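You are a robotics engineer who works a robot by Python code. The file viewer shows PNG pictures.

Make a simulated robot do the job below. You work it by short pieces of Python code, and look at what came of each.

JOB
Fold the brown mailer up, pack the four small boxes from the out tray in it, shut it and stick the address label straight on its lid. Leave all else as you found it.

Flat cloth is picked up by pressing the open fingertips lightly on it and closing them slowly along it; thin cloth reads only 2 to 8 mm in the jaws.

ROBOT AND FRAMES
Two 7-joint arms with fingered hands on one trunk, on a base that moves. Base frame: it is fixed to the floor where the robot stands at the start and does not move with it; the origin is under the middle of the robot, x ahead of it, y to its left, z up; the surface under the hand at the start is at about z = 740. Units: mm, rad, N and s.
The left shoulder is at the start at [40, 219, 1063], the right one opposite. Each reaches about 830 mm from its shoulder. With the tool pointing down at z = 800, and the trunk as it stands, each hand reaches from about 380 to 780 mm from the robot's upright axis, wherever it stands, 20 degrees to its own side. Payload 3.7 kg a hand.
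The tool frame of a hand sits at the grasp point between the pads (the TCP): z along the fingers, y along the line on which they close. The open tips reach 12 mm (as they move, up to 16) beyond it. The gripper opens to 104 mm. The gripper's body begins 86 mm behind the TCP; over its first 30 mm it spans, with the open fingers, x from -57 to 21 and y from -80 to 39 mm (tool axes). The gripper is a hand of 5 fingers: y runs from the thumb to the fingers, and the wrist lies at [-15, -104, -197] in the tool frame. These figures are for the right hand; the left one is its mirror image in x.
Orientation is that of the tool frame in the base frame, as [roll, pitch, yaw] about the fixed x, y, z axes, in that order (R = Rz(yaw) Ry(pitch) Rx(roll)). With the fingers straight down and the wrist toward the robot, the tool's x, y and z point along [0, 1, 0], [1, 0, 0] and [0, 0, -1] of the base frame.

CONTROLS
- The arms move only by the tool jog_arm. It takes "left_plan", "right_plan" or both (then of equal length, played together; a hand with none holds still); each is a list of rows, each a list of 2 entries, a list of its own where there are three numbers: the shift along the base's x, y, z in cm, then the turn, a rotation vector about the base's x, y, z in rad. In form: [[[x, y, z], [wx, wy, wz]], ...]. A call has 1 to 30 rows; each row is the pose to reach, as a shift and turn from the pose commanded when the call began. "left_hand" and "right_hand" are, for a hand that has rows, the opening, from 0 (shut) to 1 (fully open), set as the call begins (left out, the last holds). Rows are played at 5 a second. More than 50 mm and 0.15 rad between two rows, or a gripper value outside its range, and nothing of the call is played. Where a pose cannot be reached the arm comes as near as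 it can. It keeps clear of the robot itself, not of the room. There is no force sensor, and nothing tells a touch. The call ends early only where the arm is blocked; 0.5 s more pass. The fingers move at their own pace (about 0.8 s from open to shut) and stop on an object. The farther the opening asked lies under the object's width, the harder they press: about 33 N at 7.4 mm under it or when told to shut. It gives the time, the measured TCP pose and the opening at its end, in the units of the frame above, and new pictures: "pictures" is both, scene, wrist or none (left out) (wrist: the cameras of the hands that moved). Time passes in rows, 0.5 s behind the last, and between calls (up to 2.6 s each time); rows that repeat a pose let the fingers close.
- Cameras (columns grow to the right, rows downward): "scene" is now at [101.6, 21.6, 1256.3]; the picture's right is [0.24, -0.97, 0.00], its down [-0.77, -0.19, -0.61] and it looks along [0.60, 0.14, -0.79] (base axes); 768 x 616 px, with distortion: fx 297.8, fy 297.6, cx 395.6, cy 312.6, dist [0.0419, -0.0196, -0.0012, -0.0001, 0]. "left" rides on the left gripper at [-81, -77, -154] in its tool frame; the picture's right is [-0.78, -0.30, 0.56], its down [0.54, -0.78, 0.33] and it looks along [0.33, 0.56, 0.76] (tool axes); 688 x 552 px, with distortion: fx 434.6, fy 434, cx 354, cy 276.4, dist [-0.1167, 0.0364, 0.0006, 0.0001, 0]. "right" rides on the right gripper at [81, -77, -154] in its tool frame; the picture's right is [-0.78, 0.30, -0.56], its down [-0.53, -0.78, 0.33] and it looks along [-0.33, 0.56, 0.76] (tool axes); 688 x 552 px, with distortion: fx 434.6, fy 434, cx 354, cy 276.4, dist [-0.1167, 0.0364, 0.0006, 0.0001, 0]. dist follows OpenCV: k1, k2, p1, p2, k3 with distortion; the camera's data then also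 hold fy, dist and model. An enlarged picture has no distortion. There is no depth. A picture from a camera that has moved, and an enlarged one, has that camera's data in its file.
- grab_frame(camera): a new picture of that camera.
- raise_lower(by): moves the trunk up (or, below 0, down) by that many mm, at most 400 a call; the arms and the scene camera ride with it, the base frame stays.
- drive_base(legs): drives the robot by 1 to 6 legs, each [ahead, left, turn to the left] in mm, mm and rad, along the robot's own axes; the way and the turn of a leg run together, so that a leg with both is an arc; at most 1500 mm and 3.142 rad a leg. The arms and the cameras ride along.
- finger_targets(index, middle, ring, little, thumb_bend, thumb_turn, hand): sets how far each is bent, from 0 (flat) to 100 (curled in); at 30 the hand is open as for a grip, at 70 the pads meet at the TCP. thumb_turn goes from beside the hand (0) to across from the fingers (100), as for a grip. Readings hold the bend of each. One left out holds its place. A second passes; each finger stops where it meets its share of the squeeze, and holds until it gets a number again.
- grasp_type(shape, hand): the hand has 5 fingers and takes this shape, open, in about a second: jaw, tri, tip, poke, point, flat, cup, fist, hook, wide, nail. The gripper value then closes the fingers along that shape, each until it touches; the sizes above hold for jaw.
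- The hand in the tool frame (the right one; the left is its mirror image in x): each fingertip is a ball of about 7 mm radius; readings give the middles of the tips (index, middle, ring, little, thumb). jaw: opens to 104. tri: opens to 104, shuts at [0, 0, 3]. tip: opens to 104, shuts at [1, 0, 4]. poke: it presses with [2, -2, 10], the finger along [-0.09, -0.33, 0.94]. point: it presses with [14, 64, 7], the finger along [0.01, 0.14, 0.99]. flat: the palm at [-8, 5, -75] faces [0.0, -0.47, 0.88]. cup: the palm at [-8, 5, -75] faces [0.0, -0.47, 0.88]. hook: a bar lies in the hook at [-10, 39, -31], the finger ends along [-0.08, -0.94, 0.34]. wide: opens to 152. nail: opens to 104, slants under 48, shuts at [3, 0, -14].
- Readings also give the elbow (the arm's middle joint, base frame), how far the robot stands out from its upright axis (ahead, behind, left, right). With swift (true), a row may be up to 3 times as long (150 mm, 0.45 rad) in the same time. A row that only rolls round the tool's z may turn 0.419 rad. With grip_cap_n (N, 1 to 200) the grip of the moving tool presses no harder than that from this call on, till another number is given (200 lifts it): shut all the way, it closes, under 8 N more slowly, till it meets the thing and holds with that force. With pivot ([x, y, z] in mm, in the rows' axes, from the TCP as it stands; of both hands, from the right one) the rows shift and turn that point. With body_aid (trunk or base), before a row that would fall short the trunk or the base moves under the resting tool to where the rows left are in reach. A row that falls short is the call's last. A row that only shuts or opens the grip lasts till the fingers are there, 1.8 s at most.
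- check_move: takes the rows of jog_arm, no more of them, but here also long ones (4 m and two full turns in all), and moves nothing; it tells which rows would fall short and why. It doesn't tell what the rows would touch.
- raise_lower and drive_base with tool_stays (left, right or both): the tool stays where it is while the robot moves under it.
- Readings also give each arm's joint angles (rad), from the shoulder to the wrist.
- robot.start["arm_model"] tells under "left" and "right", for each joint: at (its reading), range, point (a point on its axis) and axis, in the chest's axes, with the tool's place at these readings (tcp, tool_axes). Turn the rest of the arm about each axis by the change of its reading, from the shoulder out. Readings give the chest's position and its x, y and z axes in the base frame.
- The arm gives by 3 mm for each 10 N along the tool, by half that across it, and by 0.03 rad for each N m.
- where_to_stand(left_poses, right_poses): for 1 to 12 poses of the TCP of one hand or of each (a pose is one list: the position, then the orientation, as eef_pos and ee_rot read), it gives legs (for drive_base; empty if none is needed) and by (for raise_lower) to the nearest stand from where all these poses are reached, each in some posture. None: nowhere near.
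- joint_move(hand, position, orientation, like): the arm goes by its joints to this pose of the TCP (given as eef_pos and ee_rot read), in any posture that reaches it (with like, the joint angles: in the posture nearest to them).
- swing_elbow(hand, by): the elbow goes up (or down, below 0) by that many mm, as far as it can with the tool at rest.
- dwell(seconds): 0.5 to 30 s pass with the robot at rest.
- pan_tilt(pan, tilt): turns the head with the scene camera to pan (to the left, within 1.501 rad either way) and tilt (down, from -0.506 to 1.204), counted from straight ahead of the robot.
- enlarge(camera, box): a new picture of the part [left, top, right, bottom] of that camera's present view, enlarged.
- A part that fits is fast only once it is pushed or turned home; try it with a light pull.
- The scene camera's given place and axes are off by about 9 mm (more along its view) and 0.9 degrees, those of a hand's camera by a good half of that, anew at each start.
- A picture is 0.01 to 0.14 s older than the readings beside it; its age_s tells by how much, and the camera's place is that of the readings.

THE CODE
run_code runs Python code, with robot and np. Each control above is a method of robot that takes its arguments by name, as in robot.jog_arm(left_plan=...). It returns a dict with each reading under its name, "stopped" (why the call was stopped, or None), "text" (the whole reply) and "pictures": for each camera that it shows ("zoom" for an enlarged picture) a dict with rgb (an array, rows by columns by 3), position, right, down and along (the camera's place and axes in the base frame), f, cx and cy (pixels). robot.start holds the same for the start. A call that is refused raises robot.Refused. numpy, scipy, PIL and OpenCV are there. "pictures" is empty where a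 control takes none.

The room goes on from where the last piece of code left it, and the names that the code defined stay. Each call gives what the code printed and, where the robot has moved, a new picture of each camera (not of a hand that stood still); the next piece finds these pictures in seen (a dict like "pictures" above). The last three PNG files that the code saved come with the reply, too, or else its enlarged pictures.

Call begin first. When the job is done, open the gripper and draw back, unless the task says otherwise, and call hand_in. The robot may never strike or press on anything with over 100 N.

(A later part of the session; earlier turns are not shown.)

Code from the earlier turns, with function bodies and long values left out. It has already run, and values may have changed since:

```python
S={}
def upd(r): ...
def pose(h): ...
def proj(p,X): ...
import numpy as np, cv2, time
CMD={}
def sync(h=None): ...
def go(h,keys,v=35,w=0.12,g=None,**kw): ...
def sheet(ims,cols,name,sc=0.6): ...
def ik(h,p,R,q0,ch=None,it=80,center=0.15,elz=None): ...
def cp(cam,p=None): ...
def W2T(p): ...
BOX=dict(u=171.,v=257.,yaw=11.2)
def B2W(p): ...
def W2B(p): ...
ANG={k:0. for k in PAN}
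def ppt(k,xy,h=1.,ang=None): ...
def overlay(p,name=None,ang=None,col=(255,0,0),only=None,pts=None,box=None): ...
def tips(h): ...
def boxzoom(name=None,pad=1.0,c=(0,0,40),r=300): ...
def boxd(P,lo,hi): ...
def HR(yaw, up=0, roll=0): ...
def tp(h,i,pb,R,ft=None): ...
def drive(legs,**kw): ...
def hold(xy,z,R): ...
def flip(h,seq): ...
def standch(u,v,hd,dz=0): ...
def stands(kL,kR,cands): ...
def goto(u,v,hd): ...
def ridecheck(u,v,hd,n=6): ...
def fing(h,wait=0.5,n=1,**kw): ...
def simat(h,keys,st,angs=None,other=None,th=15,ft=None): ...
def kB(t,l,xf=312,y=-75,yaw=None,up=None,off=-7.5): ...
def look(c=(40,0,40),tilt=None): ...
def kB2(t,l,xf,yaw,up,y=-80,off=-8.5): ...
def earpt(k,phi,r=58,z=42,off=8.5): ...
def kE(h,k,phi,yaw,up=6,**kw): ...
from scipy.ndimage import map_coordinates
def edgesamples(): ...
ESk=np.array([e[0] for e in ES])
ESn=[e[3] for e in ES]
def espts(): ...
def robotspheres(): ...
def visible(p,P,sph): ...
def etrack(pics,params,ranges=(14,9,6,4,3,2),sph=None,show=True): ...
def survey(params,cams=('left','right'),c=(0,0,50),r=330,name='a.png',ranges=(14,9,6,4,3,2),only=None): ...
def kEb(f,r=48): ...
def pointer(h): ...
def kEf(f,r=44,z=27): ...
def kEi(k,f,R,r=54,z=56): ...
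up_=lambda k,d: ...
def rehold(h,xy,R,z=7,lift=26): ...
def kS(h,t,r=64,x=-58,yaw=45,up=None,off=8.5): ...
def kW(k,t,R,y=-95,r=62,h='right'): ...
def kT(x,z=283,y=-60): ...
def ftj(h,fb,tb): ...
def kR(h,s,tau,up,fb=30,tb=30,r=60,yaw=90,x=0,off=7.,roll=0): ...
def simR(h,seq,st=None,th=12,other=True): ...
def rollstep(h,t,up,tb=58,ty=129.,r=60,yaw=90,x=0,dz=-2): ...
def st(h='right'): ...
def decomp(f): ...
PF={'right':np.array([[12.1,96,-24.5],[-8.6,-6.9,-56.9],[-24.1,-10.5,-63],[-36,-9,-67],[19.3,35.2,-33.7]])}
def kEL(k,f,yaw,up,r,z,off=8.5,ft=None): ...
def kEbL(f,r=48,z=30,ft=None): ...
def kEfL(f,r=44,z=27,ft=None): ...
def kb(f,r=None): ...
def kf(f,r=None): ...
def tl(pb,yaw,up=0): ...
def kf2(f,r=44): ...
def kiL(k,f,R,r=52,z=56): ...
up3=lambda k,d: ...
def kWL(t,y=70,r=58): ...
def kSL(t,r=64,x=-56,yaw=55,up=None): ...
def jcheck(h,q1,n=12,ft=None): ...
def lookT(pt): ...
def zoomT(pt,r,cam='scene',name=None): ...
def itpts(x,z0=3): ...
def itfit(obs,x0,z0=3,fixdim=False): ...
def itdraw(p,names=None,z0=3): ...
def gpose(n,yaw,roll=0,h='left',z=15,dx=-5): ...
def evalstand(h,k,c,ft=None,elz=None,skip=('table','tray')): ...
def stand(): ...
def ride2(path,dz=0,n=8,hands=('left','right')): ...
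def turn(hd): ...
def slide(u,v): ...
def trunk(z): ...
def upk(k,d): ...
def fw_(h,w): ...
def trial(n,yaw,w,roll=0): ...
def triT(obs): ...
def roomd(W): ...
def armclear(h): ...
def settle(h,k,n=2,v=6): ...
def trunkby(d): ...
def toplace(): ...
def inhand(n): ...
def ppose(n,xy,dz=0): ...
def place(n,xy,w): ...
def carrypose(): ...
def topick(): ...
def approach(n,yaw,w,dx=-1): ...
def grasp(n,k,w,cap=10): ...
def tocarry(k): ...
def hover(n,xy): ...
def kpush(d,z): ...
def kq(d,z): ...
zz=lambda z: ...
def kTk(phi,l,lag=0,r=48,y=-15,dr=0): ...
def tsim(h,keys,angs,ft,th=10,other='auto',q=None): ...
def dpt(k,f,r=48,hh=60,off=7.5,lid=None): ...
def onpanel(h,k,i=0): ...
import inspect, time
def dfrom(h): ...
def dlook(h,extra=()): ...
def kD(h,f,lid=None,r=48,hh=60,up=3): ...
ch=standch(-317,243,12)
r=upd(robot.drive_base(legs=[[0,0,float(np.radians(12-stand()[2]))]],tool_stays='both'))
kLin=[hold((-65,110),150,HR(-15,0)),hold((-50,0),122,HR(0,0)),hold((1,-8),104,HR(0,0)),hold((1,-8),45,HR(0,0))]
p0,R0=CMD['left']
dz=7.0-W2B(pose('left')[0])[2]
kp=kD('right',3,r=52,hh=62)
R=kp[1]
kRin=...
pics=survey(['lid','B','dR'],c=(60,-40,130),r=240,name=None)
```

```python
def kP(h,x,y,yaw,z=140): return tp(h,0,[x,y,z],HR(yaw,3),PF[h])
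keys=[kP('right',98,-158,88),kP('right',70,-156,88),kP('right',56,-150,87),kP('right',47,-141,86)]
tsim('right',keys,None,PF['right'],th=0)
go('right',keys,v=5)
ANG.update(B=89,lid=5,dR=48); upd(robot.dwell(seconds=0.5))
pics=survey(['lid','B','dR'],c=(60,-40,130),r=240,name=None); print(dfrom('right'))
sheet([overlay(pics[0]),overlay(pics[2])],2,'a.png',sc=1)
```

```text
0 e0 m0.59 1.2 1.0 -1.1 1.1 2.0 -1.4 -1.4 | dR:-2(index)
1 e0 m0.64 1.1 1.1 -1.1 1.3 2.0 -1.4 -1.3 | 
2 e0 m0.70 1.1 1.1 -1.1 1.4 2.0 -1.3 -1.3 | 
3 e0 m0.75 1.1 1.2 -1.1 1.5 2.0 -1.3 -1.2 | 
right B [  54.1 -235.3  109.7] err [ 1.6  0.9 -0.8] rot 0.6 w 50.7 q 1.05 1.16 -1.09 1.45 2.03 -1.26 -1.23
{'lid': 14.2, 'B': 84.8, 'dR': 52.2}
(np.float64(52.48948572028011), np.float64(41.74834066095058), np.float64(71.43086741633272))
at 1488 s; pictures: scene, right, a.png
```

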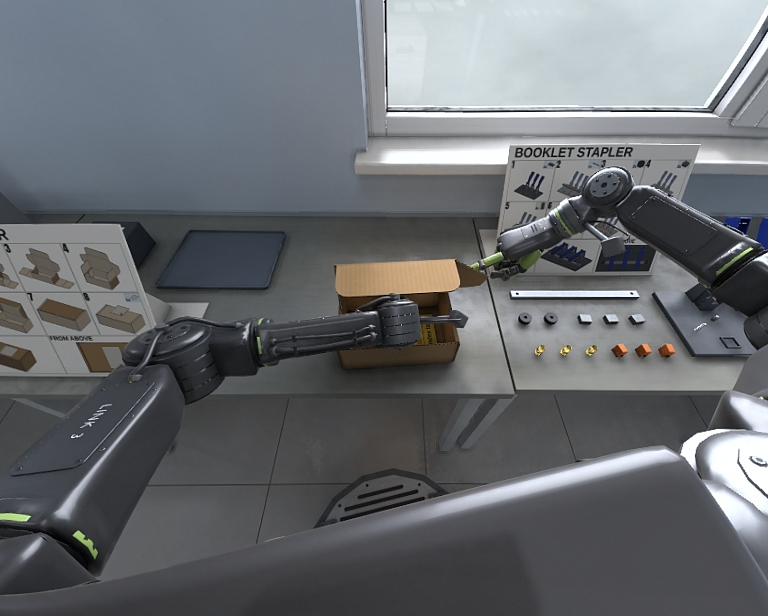

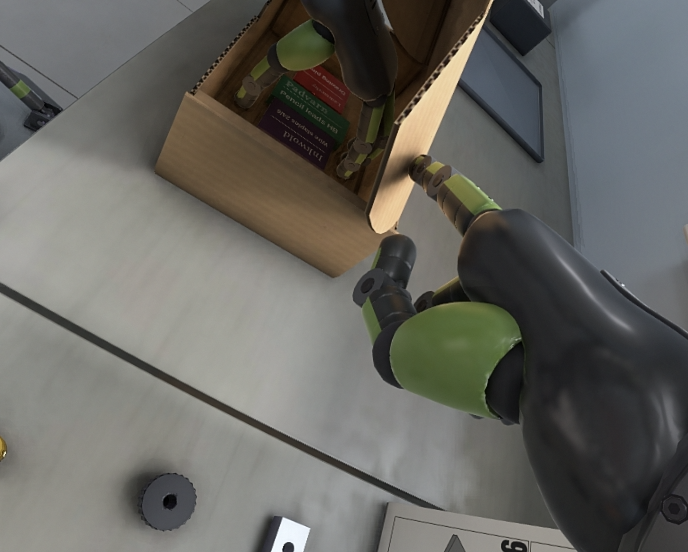

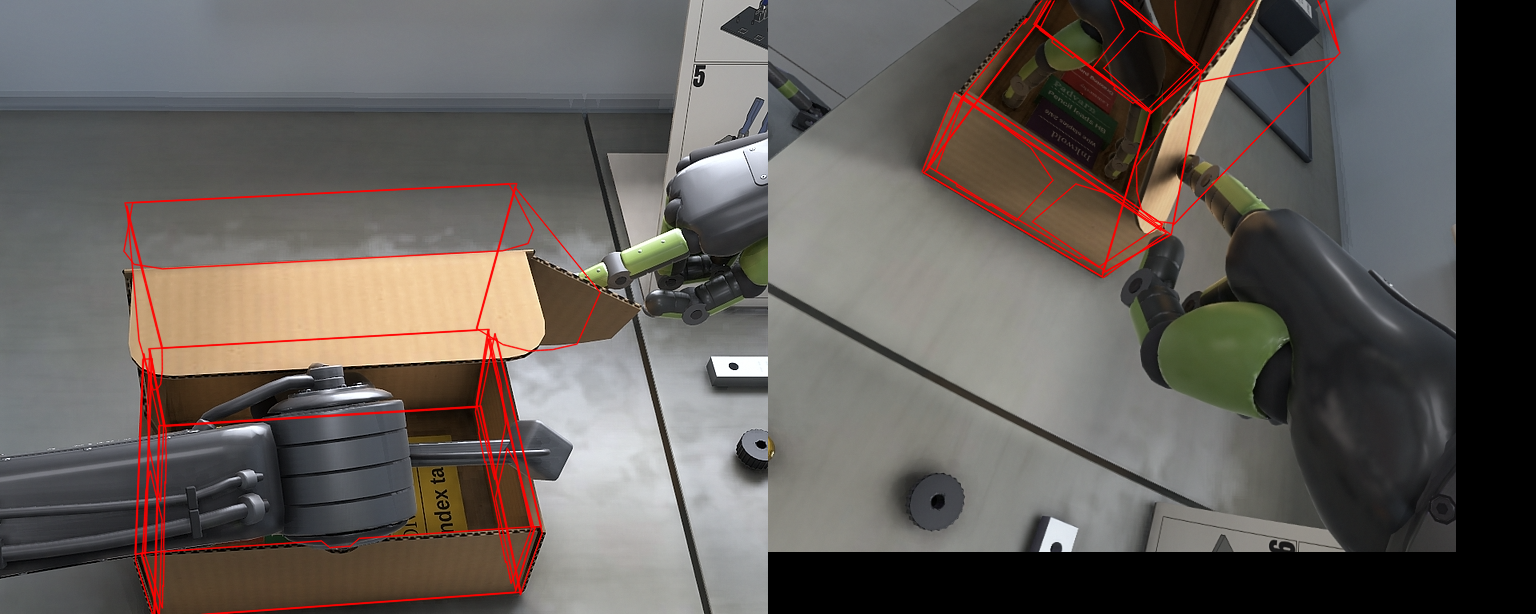

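```python
ANG.update(B=90,lid=26,dR=30)
etrack(pics,['lid','B','dR','tuck']); print(dfrom('right'), armclear('left'),'|',armclear('right'))
sheet([overlay(pics[0]),overlay(pics[2]),overlay(pics[1])],3,'a.png',sc=0.8)
```

```text
{'lid': 22.6, 'B': 90.3, 'dR': 23.3, 'tuck': 65.7}
(np.float64(20.31894656155142), np.float64(31.741633750100025), np.float64(72.68860052094408)) tuck:-2(wrist) base:1(thumb) table:3(thumb) B:6(middle) F:8(thumb) lid:17(middle) | dR:1(index)
at 1488 s; pictures: a.png
```

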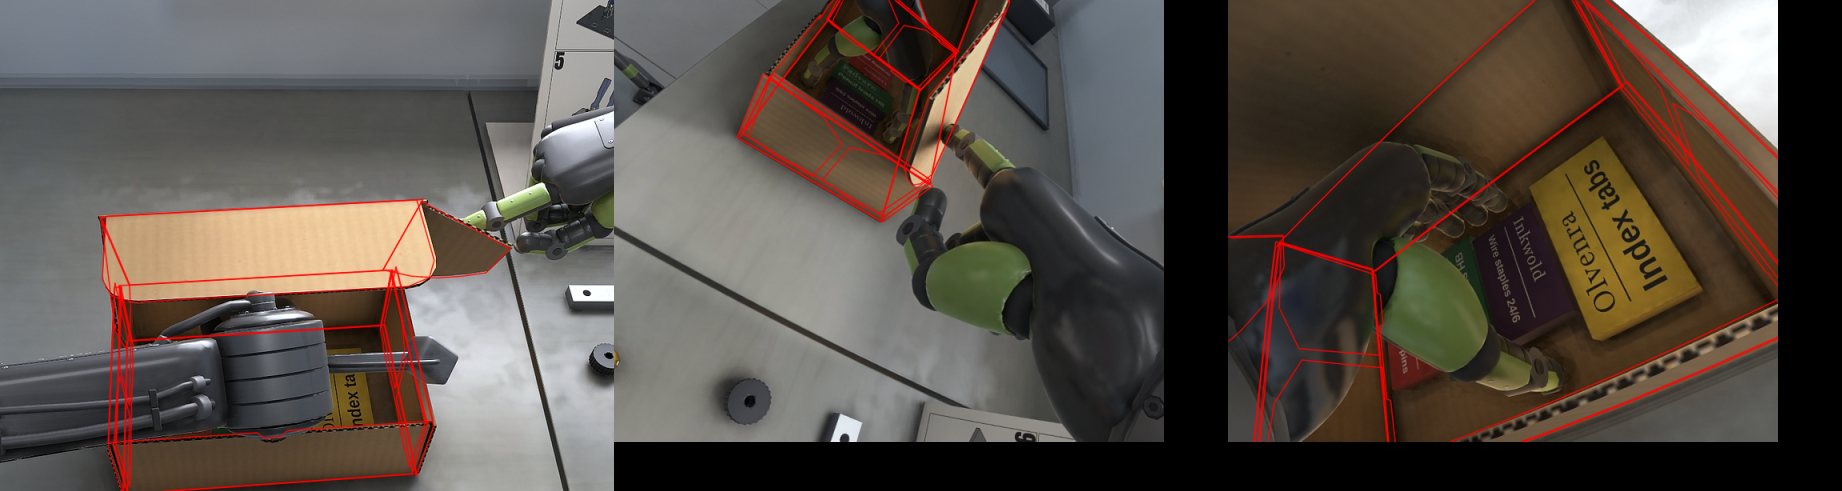

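```python
go('right',[kP('right',46,-152,86),kP('right',33,-149,84),kP('right',31,-138,82)],v=4)
upd(robot.dwell(seconds=0.5))
def rfit(h,cands):
    k='dL' if h=='left' else 'dR'
    pics=[boxzoom(c=(60,40 if h=='left' else -40,130),r=240),cp('left'),cp('right')]
    return pics
def escore(pics):
    sph=robotspheres(); P,D=espts(); tot=0;n=0
    use=np.isin(ESk,['lid','tuck','dL','dR'])&np.array([x is None or abs(ANG[x])>40 for x in ESn])
    for p in pics:
        if 'G' not in p:
            im=p['rgb'].astype('f4')+10; g=np.log(im.mean(-1)); ch=(im[...,0]-im[...,2])/im.sum(-1)*5; G=0
            for F in (g,ch):
                F=cv2.GaussianBlur(F,(0,0),1.2); G=G+cv2.Sobel(F,cv2.CV_32F,1,0)**2+cv2.Sobel(F,cv2.CV_32F,0,1)**2
            p['G']=cv2.GaussianBlur(np.minimum(np.sqrt(G),0.5),(0,0),3)
        m=visible(p,P,sph)&use
        if m.sum(): uv=proj(p,P[m]); tot+=map_coordinates(p['G'],[uv[:,1],uv[:,0]],order=1).sum(); n+=m.sum()
    return tot/max(n,1)
def dlook(h,lids=np.arange(-14,34,4.)):
    k='dL' if h=='left' else 'dR'; pics=rfit(h,None); best=[]
    for t in lids:
        ANG['B']=float(np.clip(83+(t-4)*0.8,83,90)); ANG['lid']=t-(ANG['B']-83); ANG[k]=dfrom(h)[0]; best.append((escore(pics),t,dict(ANG)))
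    best.sort(key=lambda b:-b[0]); print([(round(b[0],3),b[1]) for b in best[:3]]); ANG.update(best[0][2])
    etrack(pics,['lid','B',k],ranges=(9,6,4,3,2)); print('from finger: f %.1f r %.1f hh %.1f'%dfrom(h))
    sheet([overlay(pics[0]),overlay(pics[1 if h=='left' else 2])],2,'a.png',sc=1)
dlook('right')
```

```text
right B [  27.3 -233.2  110.1] err [-2.5  0.2 -0.4] rot 0.8 w 50.6 q 0.99 1.26 -1.08 1.60 2.03 -1.15 -1.14
[(np.float64(0.217), np.float64(30.0)), (np.float64(0.166), np.float64(26.0)), (np.float64(0.121), np.float64(22.0))]
{'lid': 23.5, 'B': 91.5, 'dR': 34.4}
from finger: f 35.6 r 36.4 hh 72.2
at 1491 s; pictures: scene, right, a.png
```

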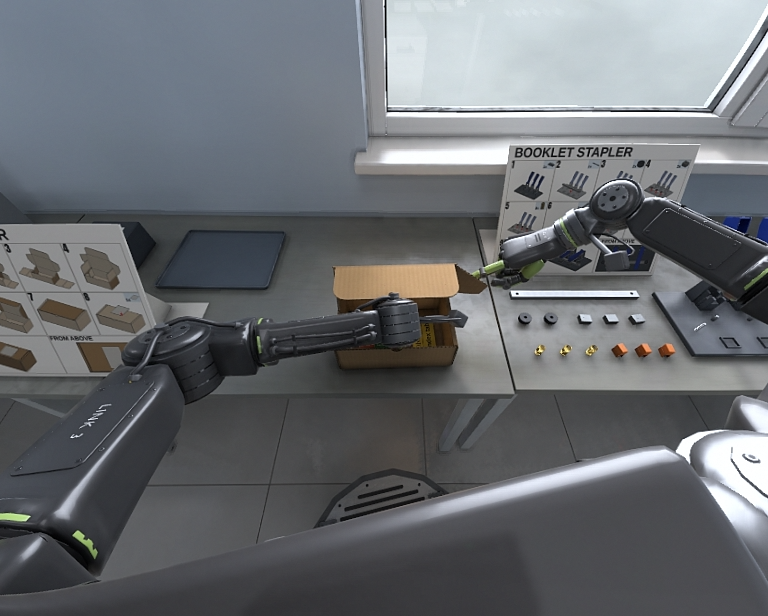

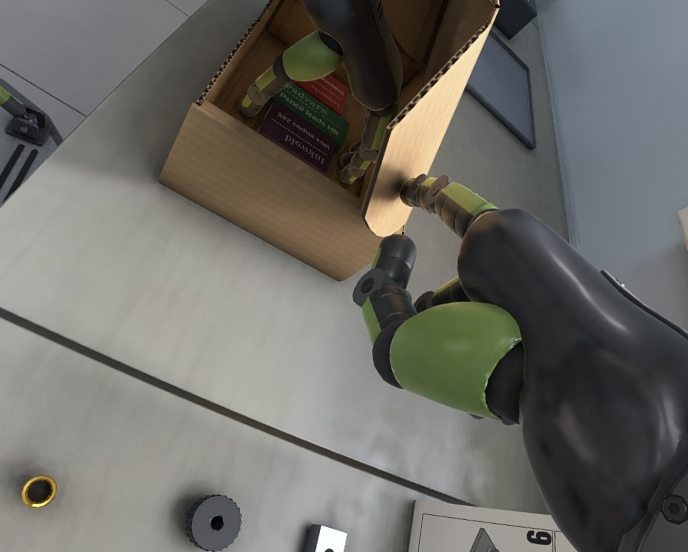

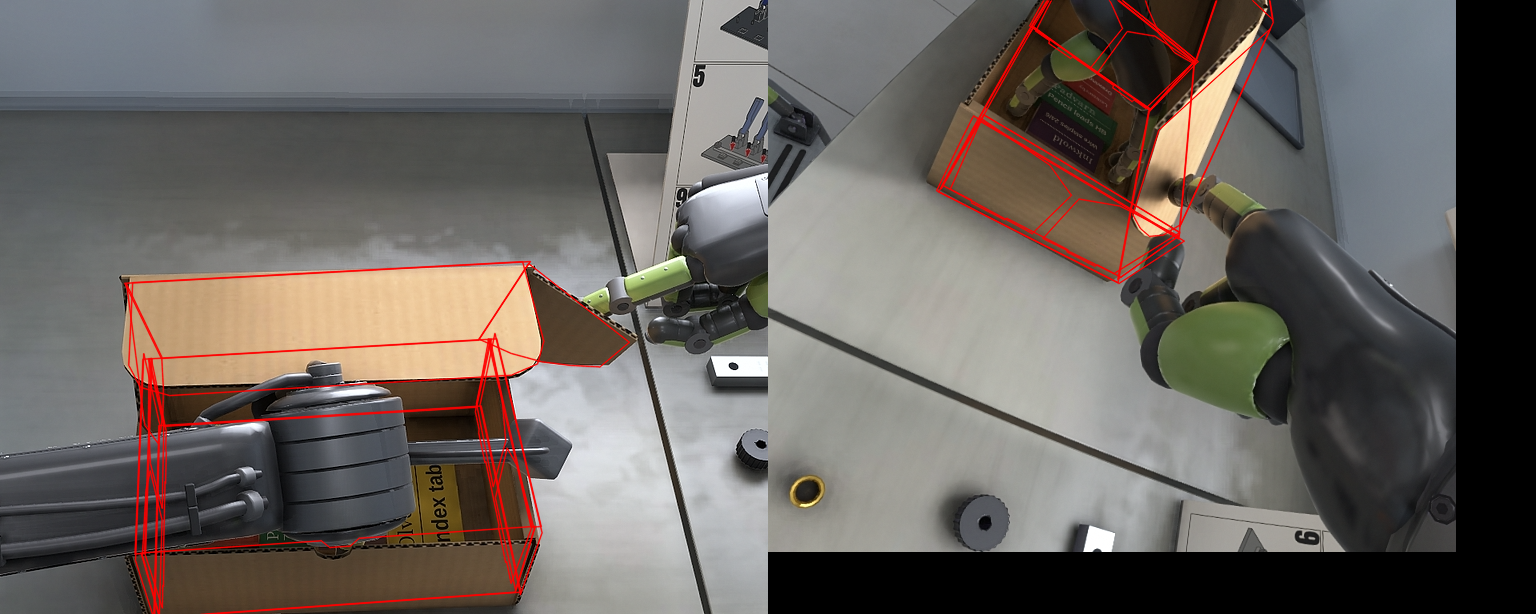

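```python
BOX['yaw']-=2;BOX['u']-=3
pics=survey(['u','v','yaw','lid','B','dR'],c=(60,-40,130),r=240,name=None); print(dfrom('right'),W2B(tips('right'))[0],W2B(pose('left')[0]))
sheet([overlay(pics[0]),overlay(pics[2]),overlay(pics[1])],3,'a.png',sc=0.8)
```

```text
{'u': 132.5, 'v': 239.8, 'yaw': 2.3, 'lid': 21.3, 'B': 92.0, 'dR': 27.6}
(np.float64(25.24058894629743), np.float64(34.141661678458185), np.float64(67.72688441106436)) [  40.4 -139.5  138.6] [ 5.1 -9.9 12.4]
at 1491 s; pictures: a.png
```

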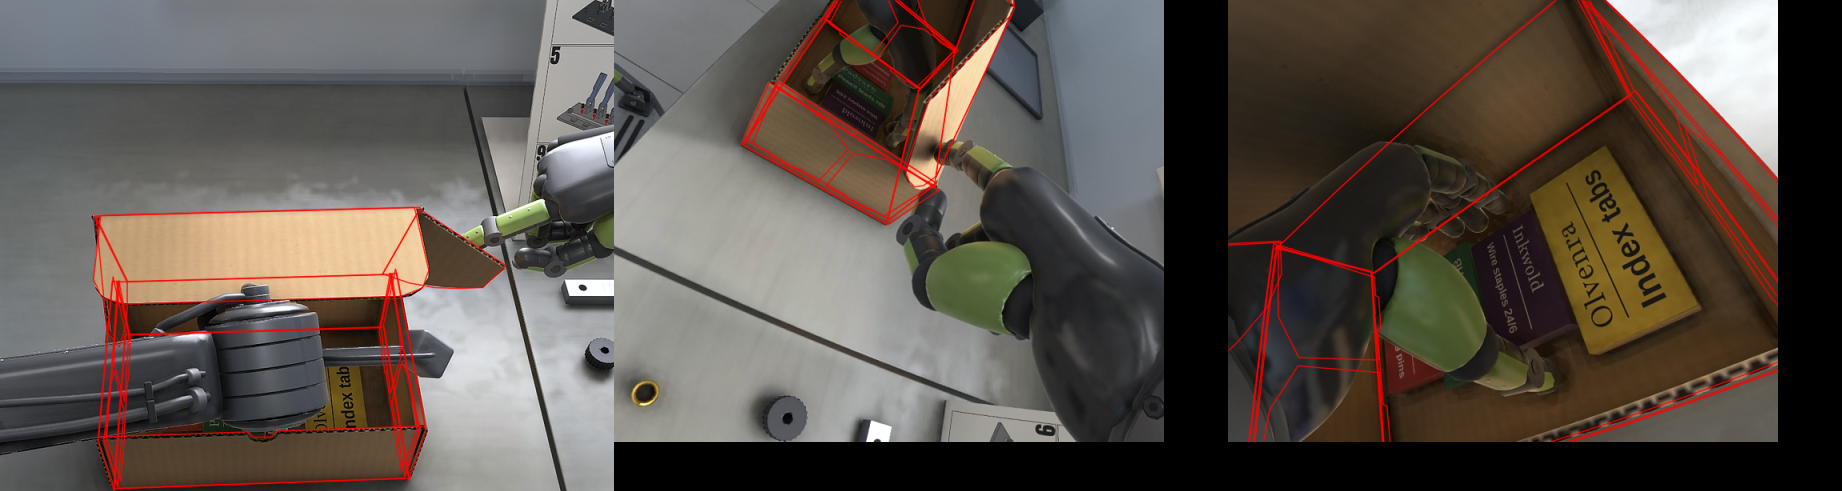

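```python
z1=zoomT(W2T(B2W([70,-118,88])),60,'right',None); z2=zoomT(W2T(B2W([70,-118,88])),60,'left',None)
sheet([z1['rgb'],overlay(z1),z2['rgb']],3,'a.png',sc=0.9)
```

```text
at 1491 s; pictures: a.png
```

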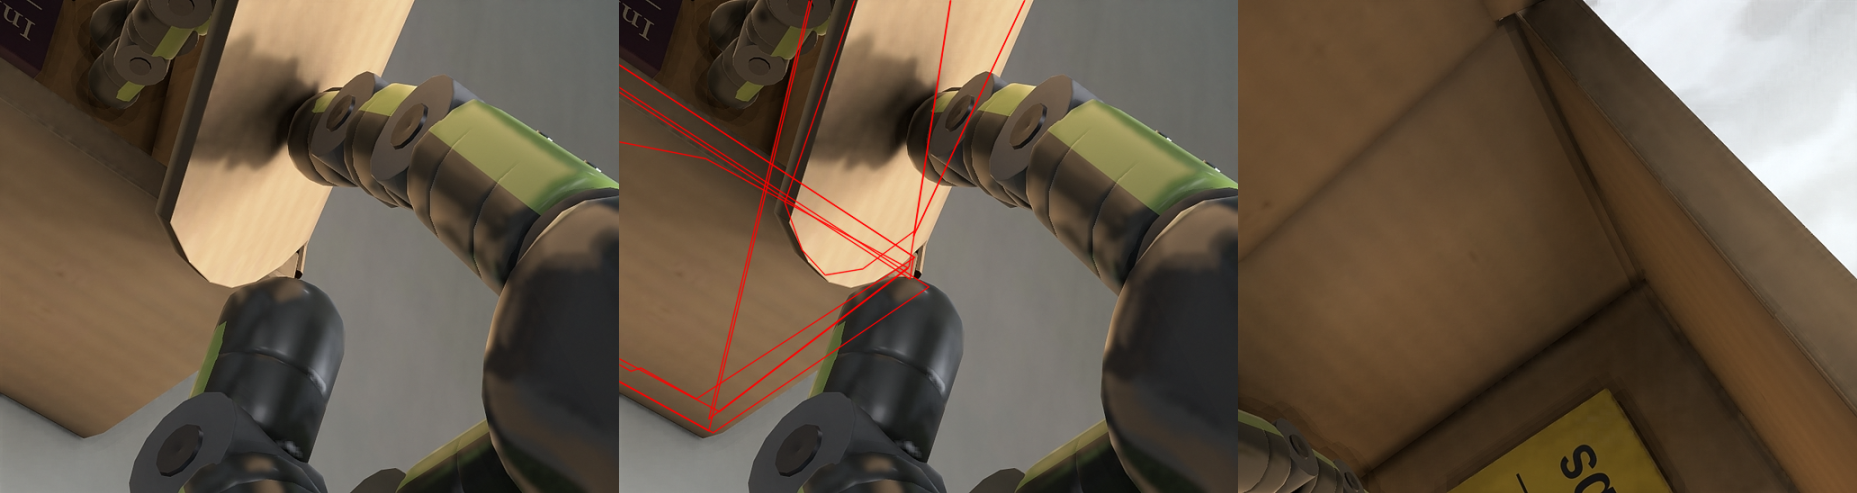

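```python
t0=W2B(CMD['right'][0]+CMD['right'][1]@PF['right'][0]); print(t0)
go('right',[kP('right',55,-150,85),kP('right',85,-160,88),kP('right',102,-163,88)],v=6)
E=np.array([(155,106),(157,118),(161,129),(176,148),(196,163),(218,176)],float); E=np.concatenate([np.linspace(E[i],E[i+1],20) for i in range(5)])*[1,-1]
for B in (83,90):
  for l in (5,10,15,20,25):
    row=[]
    for f in (20,30,40,50,60,70,80):
        a=dict(ANG,B=B,lid=l,dR=f); P=np.vstack([ppt('dR',E,0,a),ppt('dR',E,2,a)]); row.append(boxd(P,(-77.5,-119,0),(77.5,-110.5,80.5)).min())
    print(B,l,np.round(row,1))
ANG.update(B=86,lid=3,dR=5)
pics=survey(['u','v','yaw','lid','B','dR'],c=(60,-40,130),r=240,name=None); print(dfrom('right'))
sheet([overlay(pics[0]),overlay(pics[2]),overlay(pics[1])],3,'a.png',sc=0.8)
```

```text
[  40.3 -137.8  140. ]
right B [ 110.1 -257.2  110.8] err [-0.7  0.7  0.3] rot 0.1 w 46.7 q 1.13 1.03 -1.10 1.16 2.01 -1.38 -1.36
83 5 [3.  1.7 1.1 0.8 0.9 0.9 1.9]
83 10 [2.5 1.  0.4 0.1 0.2 0.2 1.4]
83 15 [ 1.9  0.3 -0.3 -0.6 -0.6 -0.5  0.7]
83 20 [ 1.5 -0.3 -0.9 -1.4 -1.4 -1.3 -0.4]
83 25 [ 1.2 -0.8 -1.7 -2.3 -2.3 -2.3 -1. ]
90 5 [0.1 0.1 0.1 0.1 0.2 0.4 1.5]
90 10 [-0.1 -0.2 -0.3 -0.4 -0.4 -0.4  0.7]
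90 15 [-0.4 -0.5 -0.8 -1.1 -1.2 -1.2 -0.5]
90 20 [-0.6 -1.  -1.6 -2.  -2.2 -2.4 -1. ]
90 25 [-0.9 -1.7 -2.4 -2.9 -3.7 -4.1 -2. ]
{'u': 132.7, 'v': 241.1, 'yaw': 2.4, 'lid': -0.5, 'B': 88.9, 'dR': 13.5}
(np.float64(-12.686693537685509), np.float64(61.55539428953887), np.float64(62.84960859376872))
at 1495 s; pictures: scene, right, a.png
```

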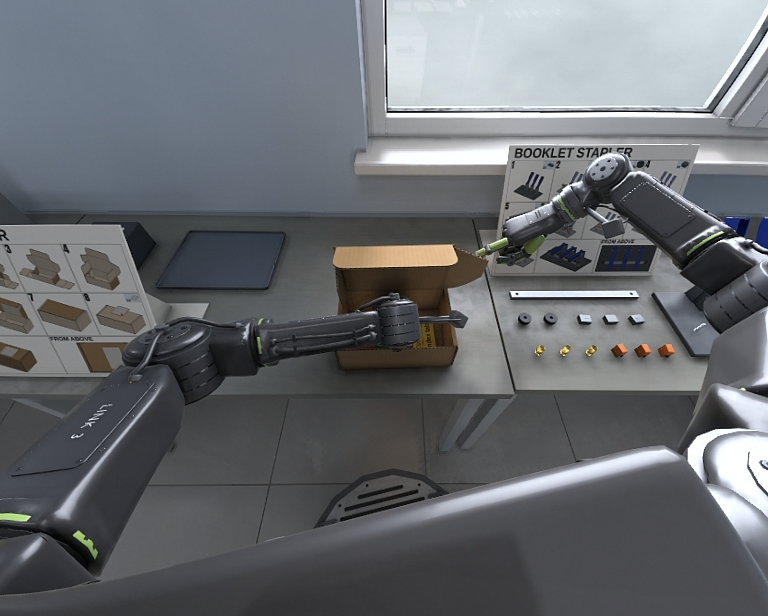

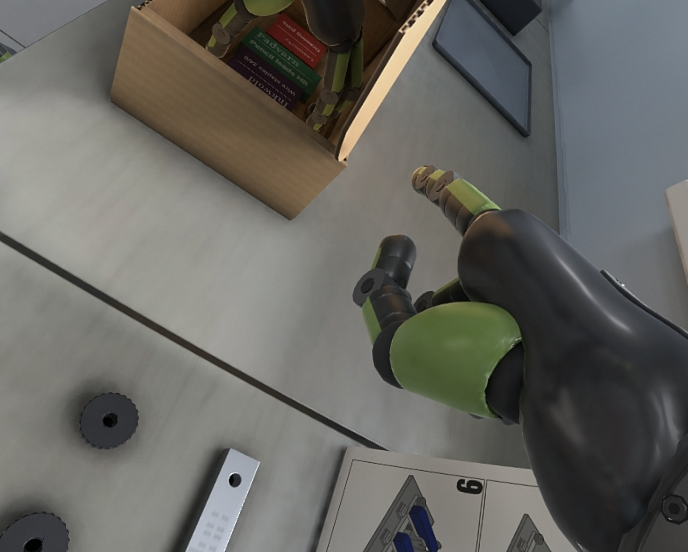

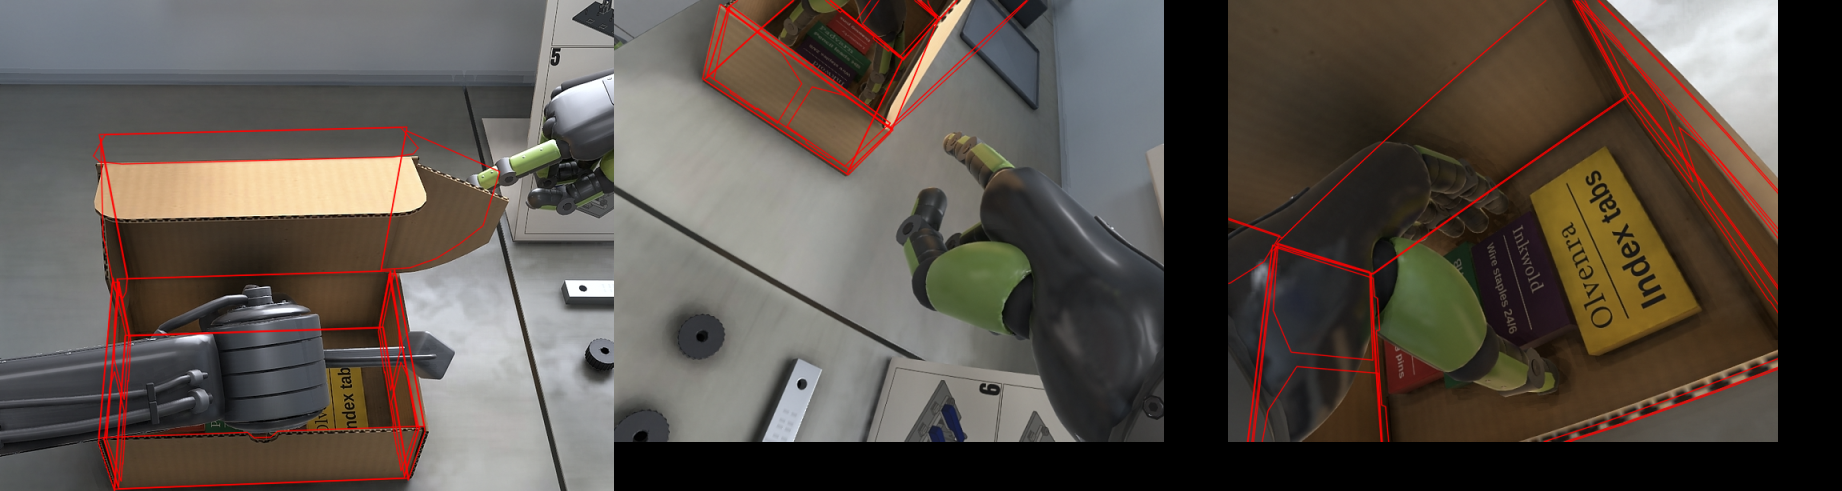

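```python
ANG.update(B=90,lid=9,dR=8); etrack(pics,['lid','B','dR','u','v','yaw'])
def kS(f,yaw,lid,gap=9,ahead=24,z=138):
    a=dict(ANG,dR=f,lid=lid); E=ppt('dR',(154+78,-177),0,a)[0]; y=np.radians(yaw+4); d=np.array([np.cos(y),np.sin(y),0]); n=np.array([np.sin(y),-np.cos(y),0])
    t=E+gap*n+ahead*d; t[2]=z
    return tp('right',0,t,HR(yaw,3),PF['right'])
seq=[(8,42,9),(20,38,10),(32,33,11),(44,28,11),(55,26,10)]
keys=[kP('right',100,-178,65),kS(8,42,9,gap=20)]+[kS(*s) for s in seq]
tsim('right',keys,[{},{}]+[dict(dR=s[0],lid=s[2]) for s in seq],PF['right'],th=15)
for k in keys: print(W2B(k[0]+k[1]@PF['right'][0]).round())
sheet([overlay(pics[0]),overlay(pics[2])],2,'a.png',sc=0.8)
```

```text
{'lid': 7.9, 'B': 90.8, 'dR': 12.0, 'u': 133.1, 'v': 240.1, 'yaw': 2.1}
0 e0 m0.90 1.0 1.3 -1.1 1.6 2.0 -1.0 -0.9 | 
1 e0 m0.49 0.9 1.5 -1.2 2.0 1.5 -0.7 -0.1 | 
2 e0 m0.45 0.9 1.5 -1.2 2.1 1.4 -0.7 -0.0 | dR:2(index)
3 e0 m0.34 0.9 1.6 -1.2 2.2 1.3 -0.6 0.2 | dR:2(index)
4 e0 m0.23 0.9 1.6 -1.2 2.3 1.0 -0.7 0.5 | dR:2(index)
5 e0 m0.13 0.9 1.6 -1.2 2.4 0.8 -0.8 0.8 | dR:3(index)
6 e0 m0.07 0.9 1.6 -1.2 2.4 0.7 -0.8 0.9 | dR:2(index) other:38(thumb/cam)
[ 100. -178.  140.]
[  84. -173.  138.]
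[  76. -165.  138.]
[  61. -164.  138.]
[  48. -159.  138.]
[  37. -153.  138.]
[  29. -143.  138.]
at 1495 s; pictures: a.png
```

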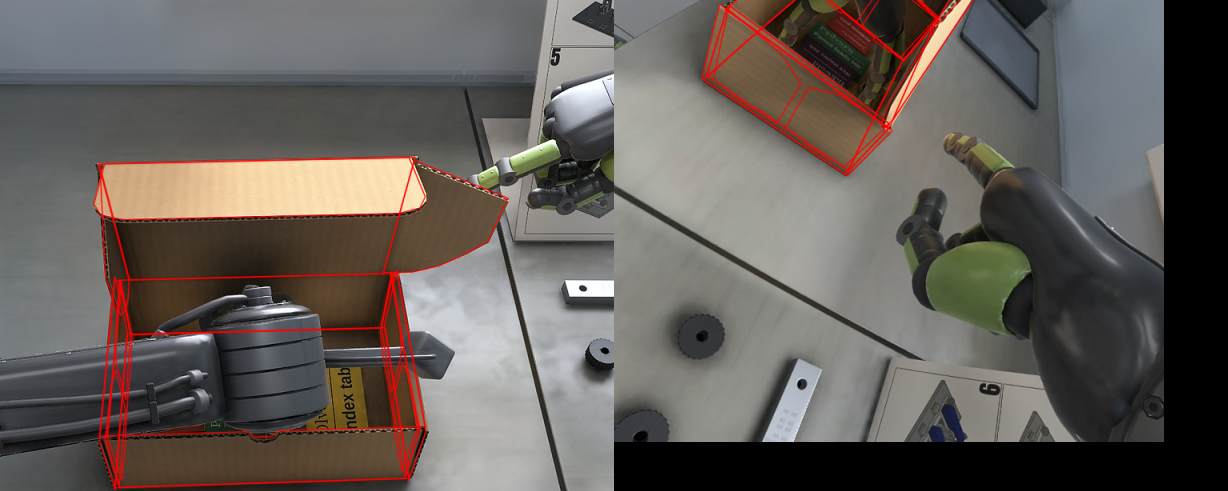

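```python
go('right',[kP('right',100,-180,65),kS(10,42,8,gap=22)],v=15)
go('right',[kS(12,42,8,gap=7.5),kS(23,38,9,gap=7),kS(35,33,10,gap=7)],v=4)
ANG.update(dR=35,lid=11); upd(robot.dwell(seconds=0.5))
pics=survey(['lid','B','dR','u','v','yaw'],c=(60,-40,130),r=240,name=None)
sheet([overlay(pics[0]),overlay(pics[2])],2,'a.png',sc=1)
```

```text
right B [  20.2 -246.   107.9] err [-2.   0.4 -0.6] rot 0.3 w 46.7 q 0.90 1.52 -1.16 2.03 1.46 -0.66 -0.06
right B [ -29.7 -216.8  108.7] err [-1.5  0.7  0.2] rot 0.5 w 53.1 q 0.86 1.59 -1.19 2.30 1.01 -0.67 0.54
{'lid': 11.5, 'B': 91.1, 'dR': 35.5, 'u': 132.6, 'v': 240.2, 'yaw': 2.2}
at 1501 s; pictures: scene, right, a.png
```

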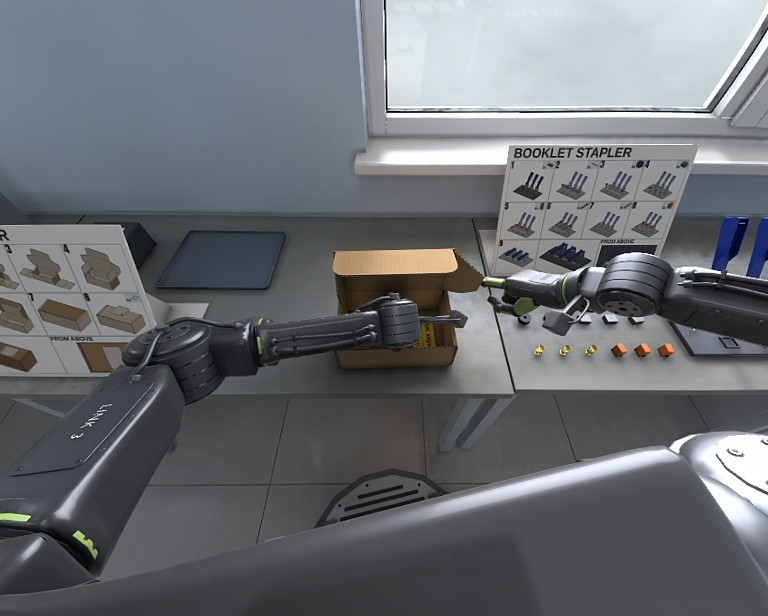

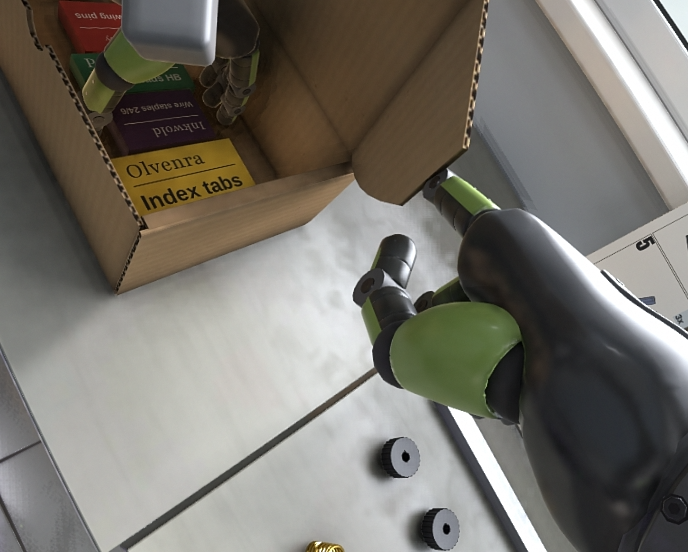

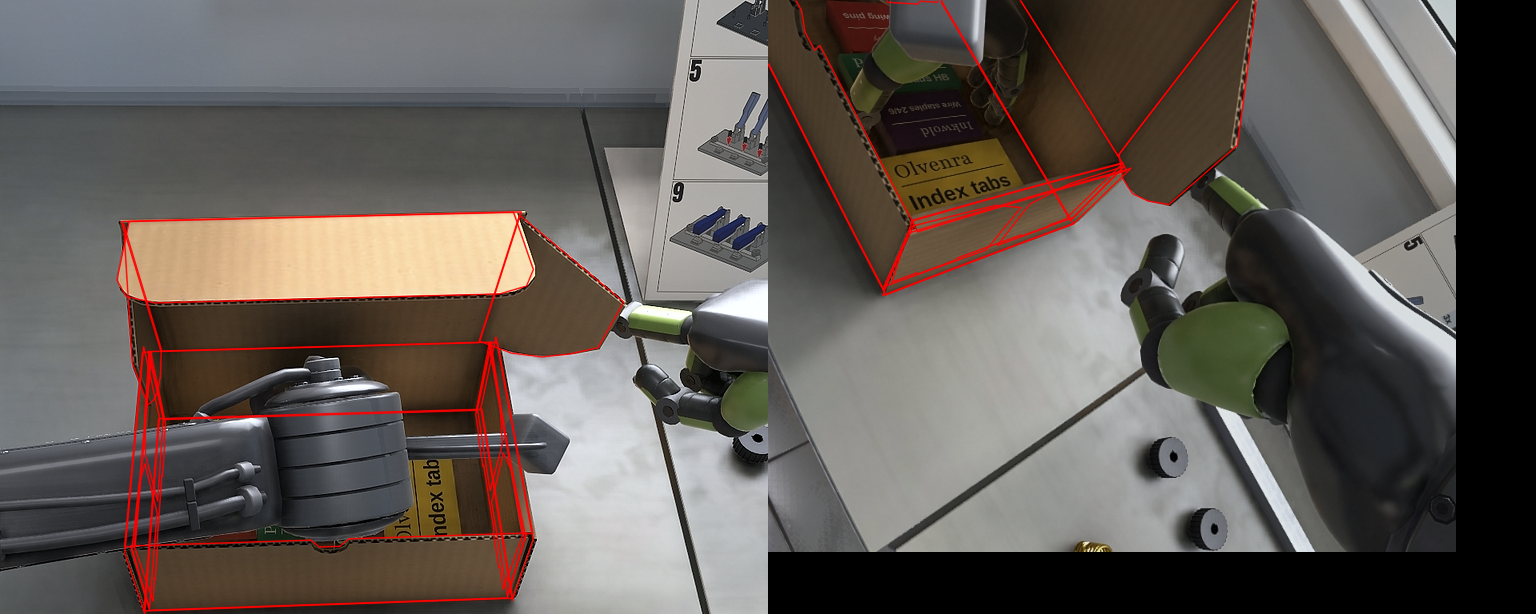

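```python
keys=[kS(46,31,11,gap=7),kS(57,31,11,gap=7,ahead=26),kP('right',30,-129,36)]
for k in keys: print(W2B(k[0]+k[1]@PF['right'][0]).round())
tsim('right',keys,[dict(dR=46),dict(dR=57),dict(dR=68)],PF['right'],th=15)
go('right',keys,v=4); upd(robot.dwell(seconds=0.5))
dlook('right')
```

```text
[  33. -148.  138.]
[  26. -136.  138.]
[  30. -129.  140.]
0 e0 m0.14 0.9 1.6 -1.2 2.4 0.9 -0.7 0.7 | dR:1(index)
1 e0 m0.11 0.9 1.6 -1.2 2.4 0.8 -0.8 0.7 | dR:-3(index) other:39(thumb/cam)
2 e0 m0.17 0.9 1.5 -1.2 2.3 1.0 -0.7 0.5 | dR:1(index)
right B [ -40.3 -194.8  108.7] err [-0.9 -0.4 -1.8] rot 0.7 w 45.3 q 0.85 1.55 -1.18 2.35 0.98 -0.72 0.56
[(np.float64(0.379), np.float64(14.0)), (np.float64(0.235), np.float64(18.0)), (np.float64(0.229), np.float64(30.0))]
{'lid': 5.4, 'B': 90.9, 'dR': 58.0}
from finger: f 58.2 r 40.1 hh 71.0
at 1505 s; pictures: scene, right, a.png
```

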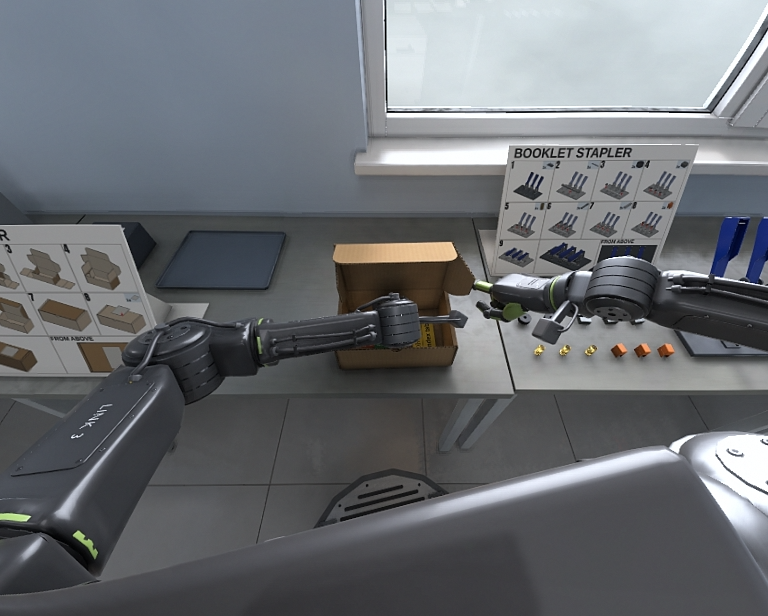

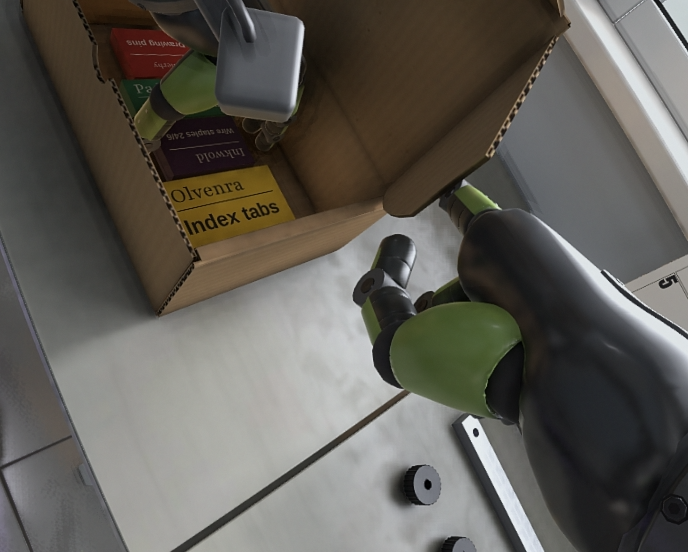

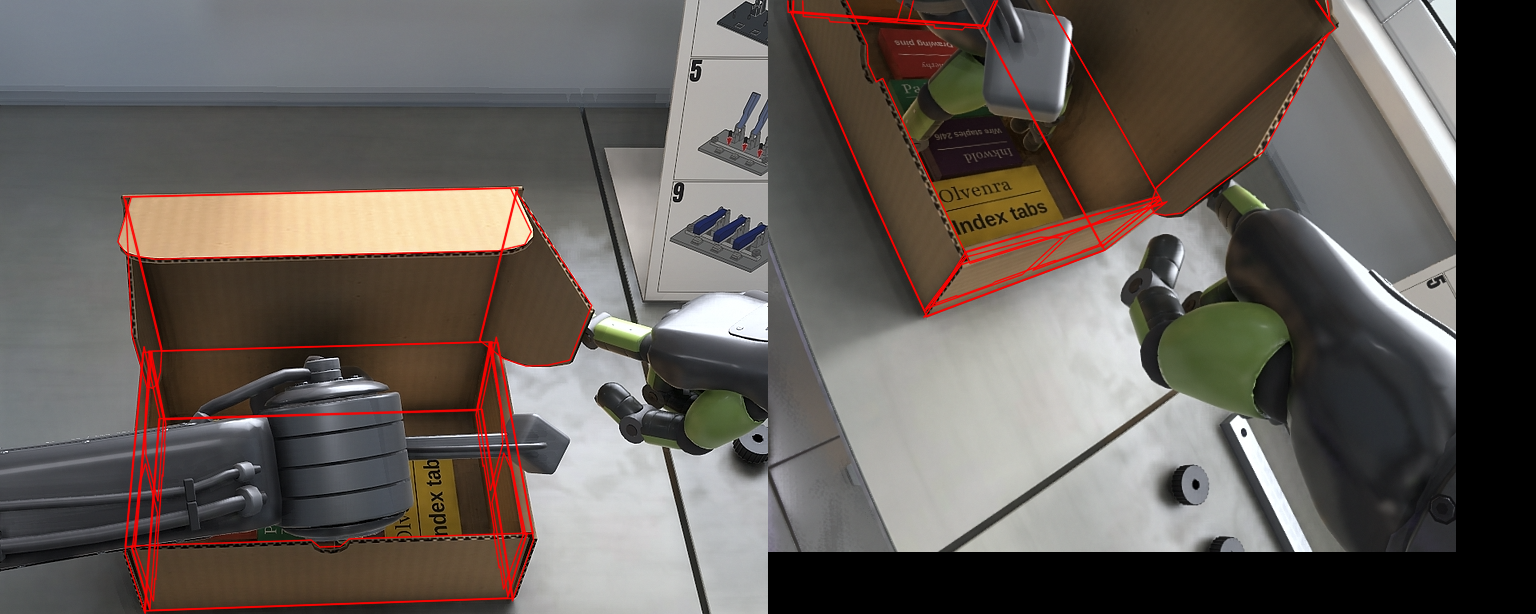

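```python
keys=[kP('right',28,-122,46),kP('right',29,-112,55),kP('right',34,-101,60)]
tsim('right',keys,[dict(dR=75),dict(dR=88),dict(dR=102)],PF['right'],th=15)
go('right',keys,v=4,w=0.05); upd(robot.dwell(seconds=0.5))
dlook('right')
```

```text
0 e0 m0.27 0.9 1.5 -1.2 2.2 1.3 -0.7 0.1 | dR:-4(index)
1 e0 m0.38 0.9 1.5 -1.1 2.1 1.5 -0.7 -0.2 | dR:-5(index)
2 e0 m0.46 0.9 1.4 -1.1 2.1 1.6 -0.8 -0.4 | dR:-7(index)
right B [  -3.4 -189.1  109.3] err [-0.5 -0.1 -1.2] rot 0.2 w 41.6 q 0.91 1.42 -1.12 2.06 1.61 -0.76 -0.35
[(np.float64(0.374), np.float64(2.0)), (np.float64(0.275), np.float64(-2.0)), (np.float64(0.241), np.float64(6.0))]
{'lid': -0.0, 'B': 84.3, 'dR': 113.5}
from finger: f 112.2 r 53.4 hh 68.1
at 1509 s; pictures: scene, right, a.png
```

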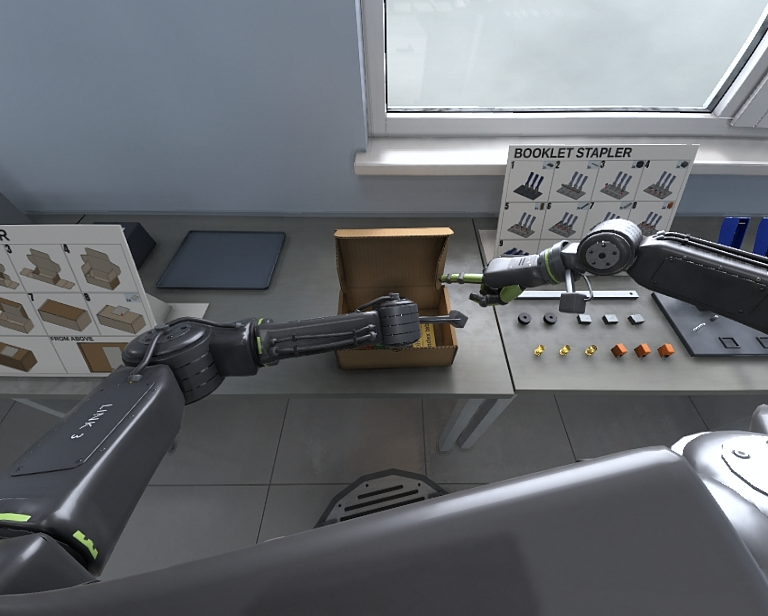

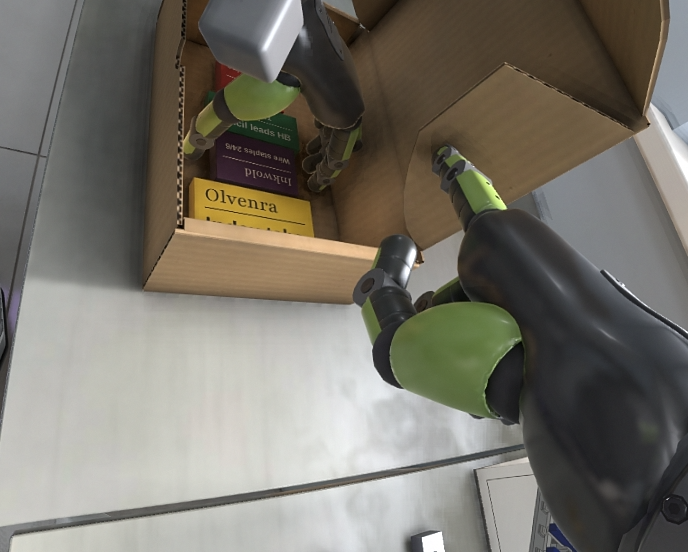

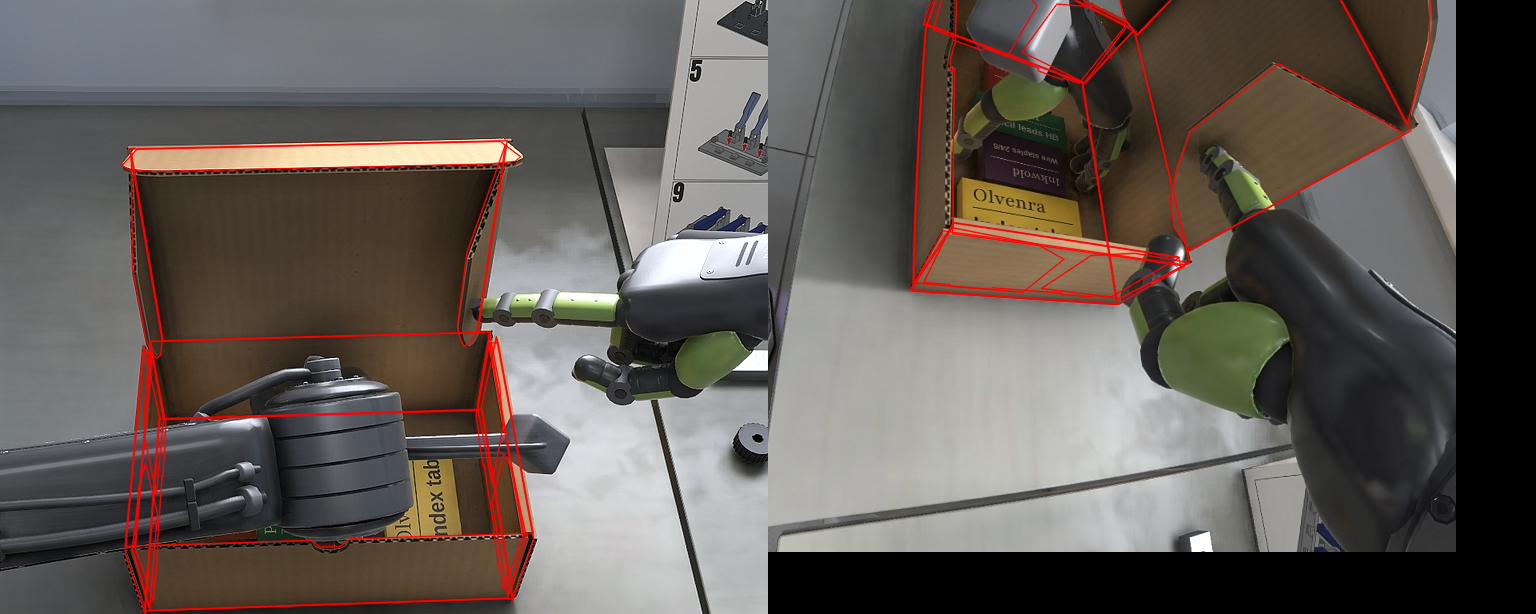

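```python
go('right',[kP('right',48,-93,60)],v=3); upd(robot.dwell(seconds=0.5))
dlook('right')
```

```text
right B [  11.3 -180.3  111.1] err [0.1 0.6 0.6] rot 0.4 w 43.2 q 0.98 1.37 -1.17 2.01 1.61 -0.78 -0.35
[(np.float64(0.322), np.float64(2.0)), (np.float64(0.263), np.float64(-2.0)), (np.float64(0.238), np.float64(6.0))]
{'lid': 2.8, 'B': 83.3, 'dR': 118.2}
from finger: f 116.1 r 54.1 hh 56.4
at 1511 s; pictures: scene, right, a.png
```

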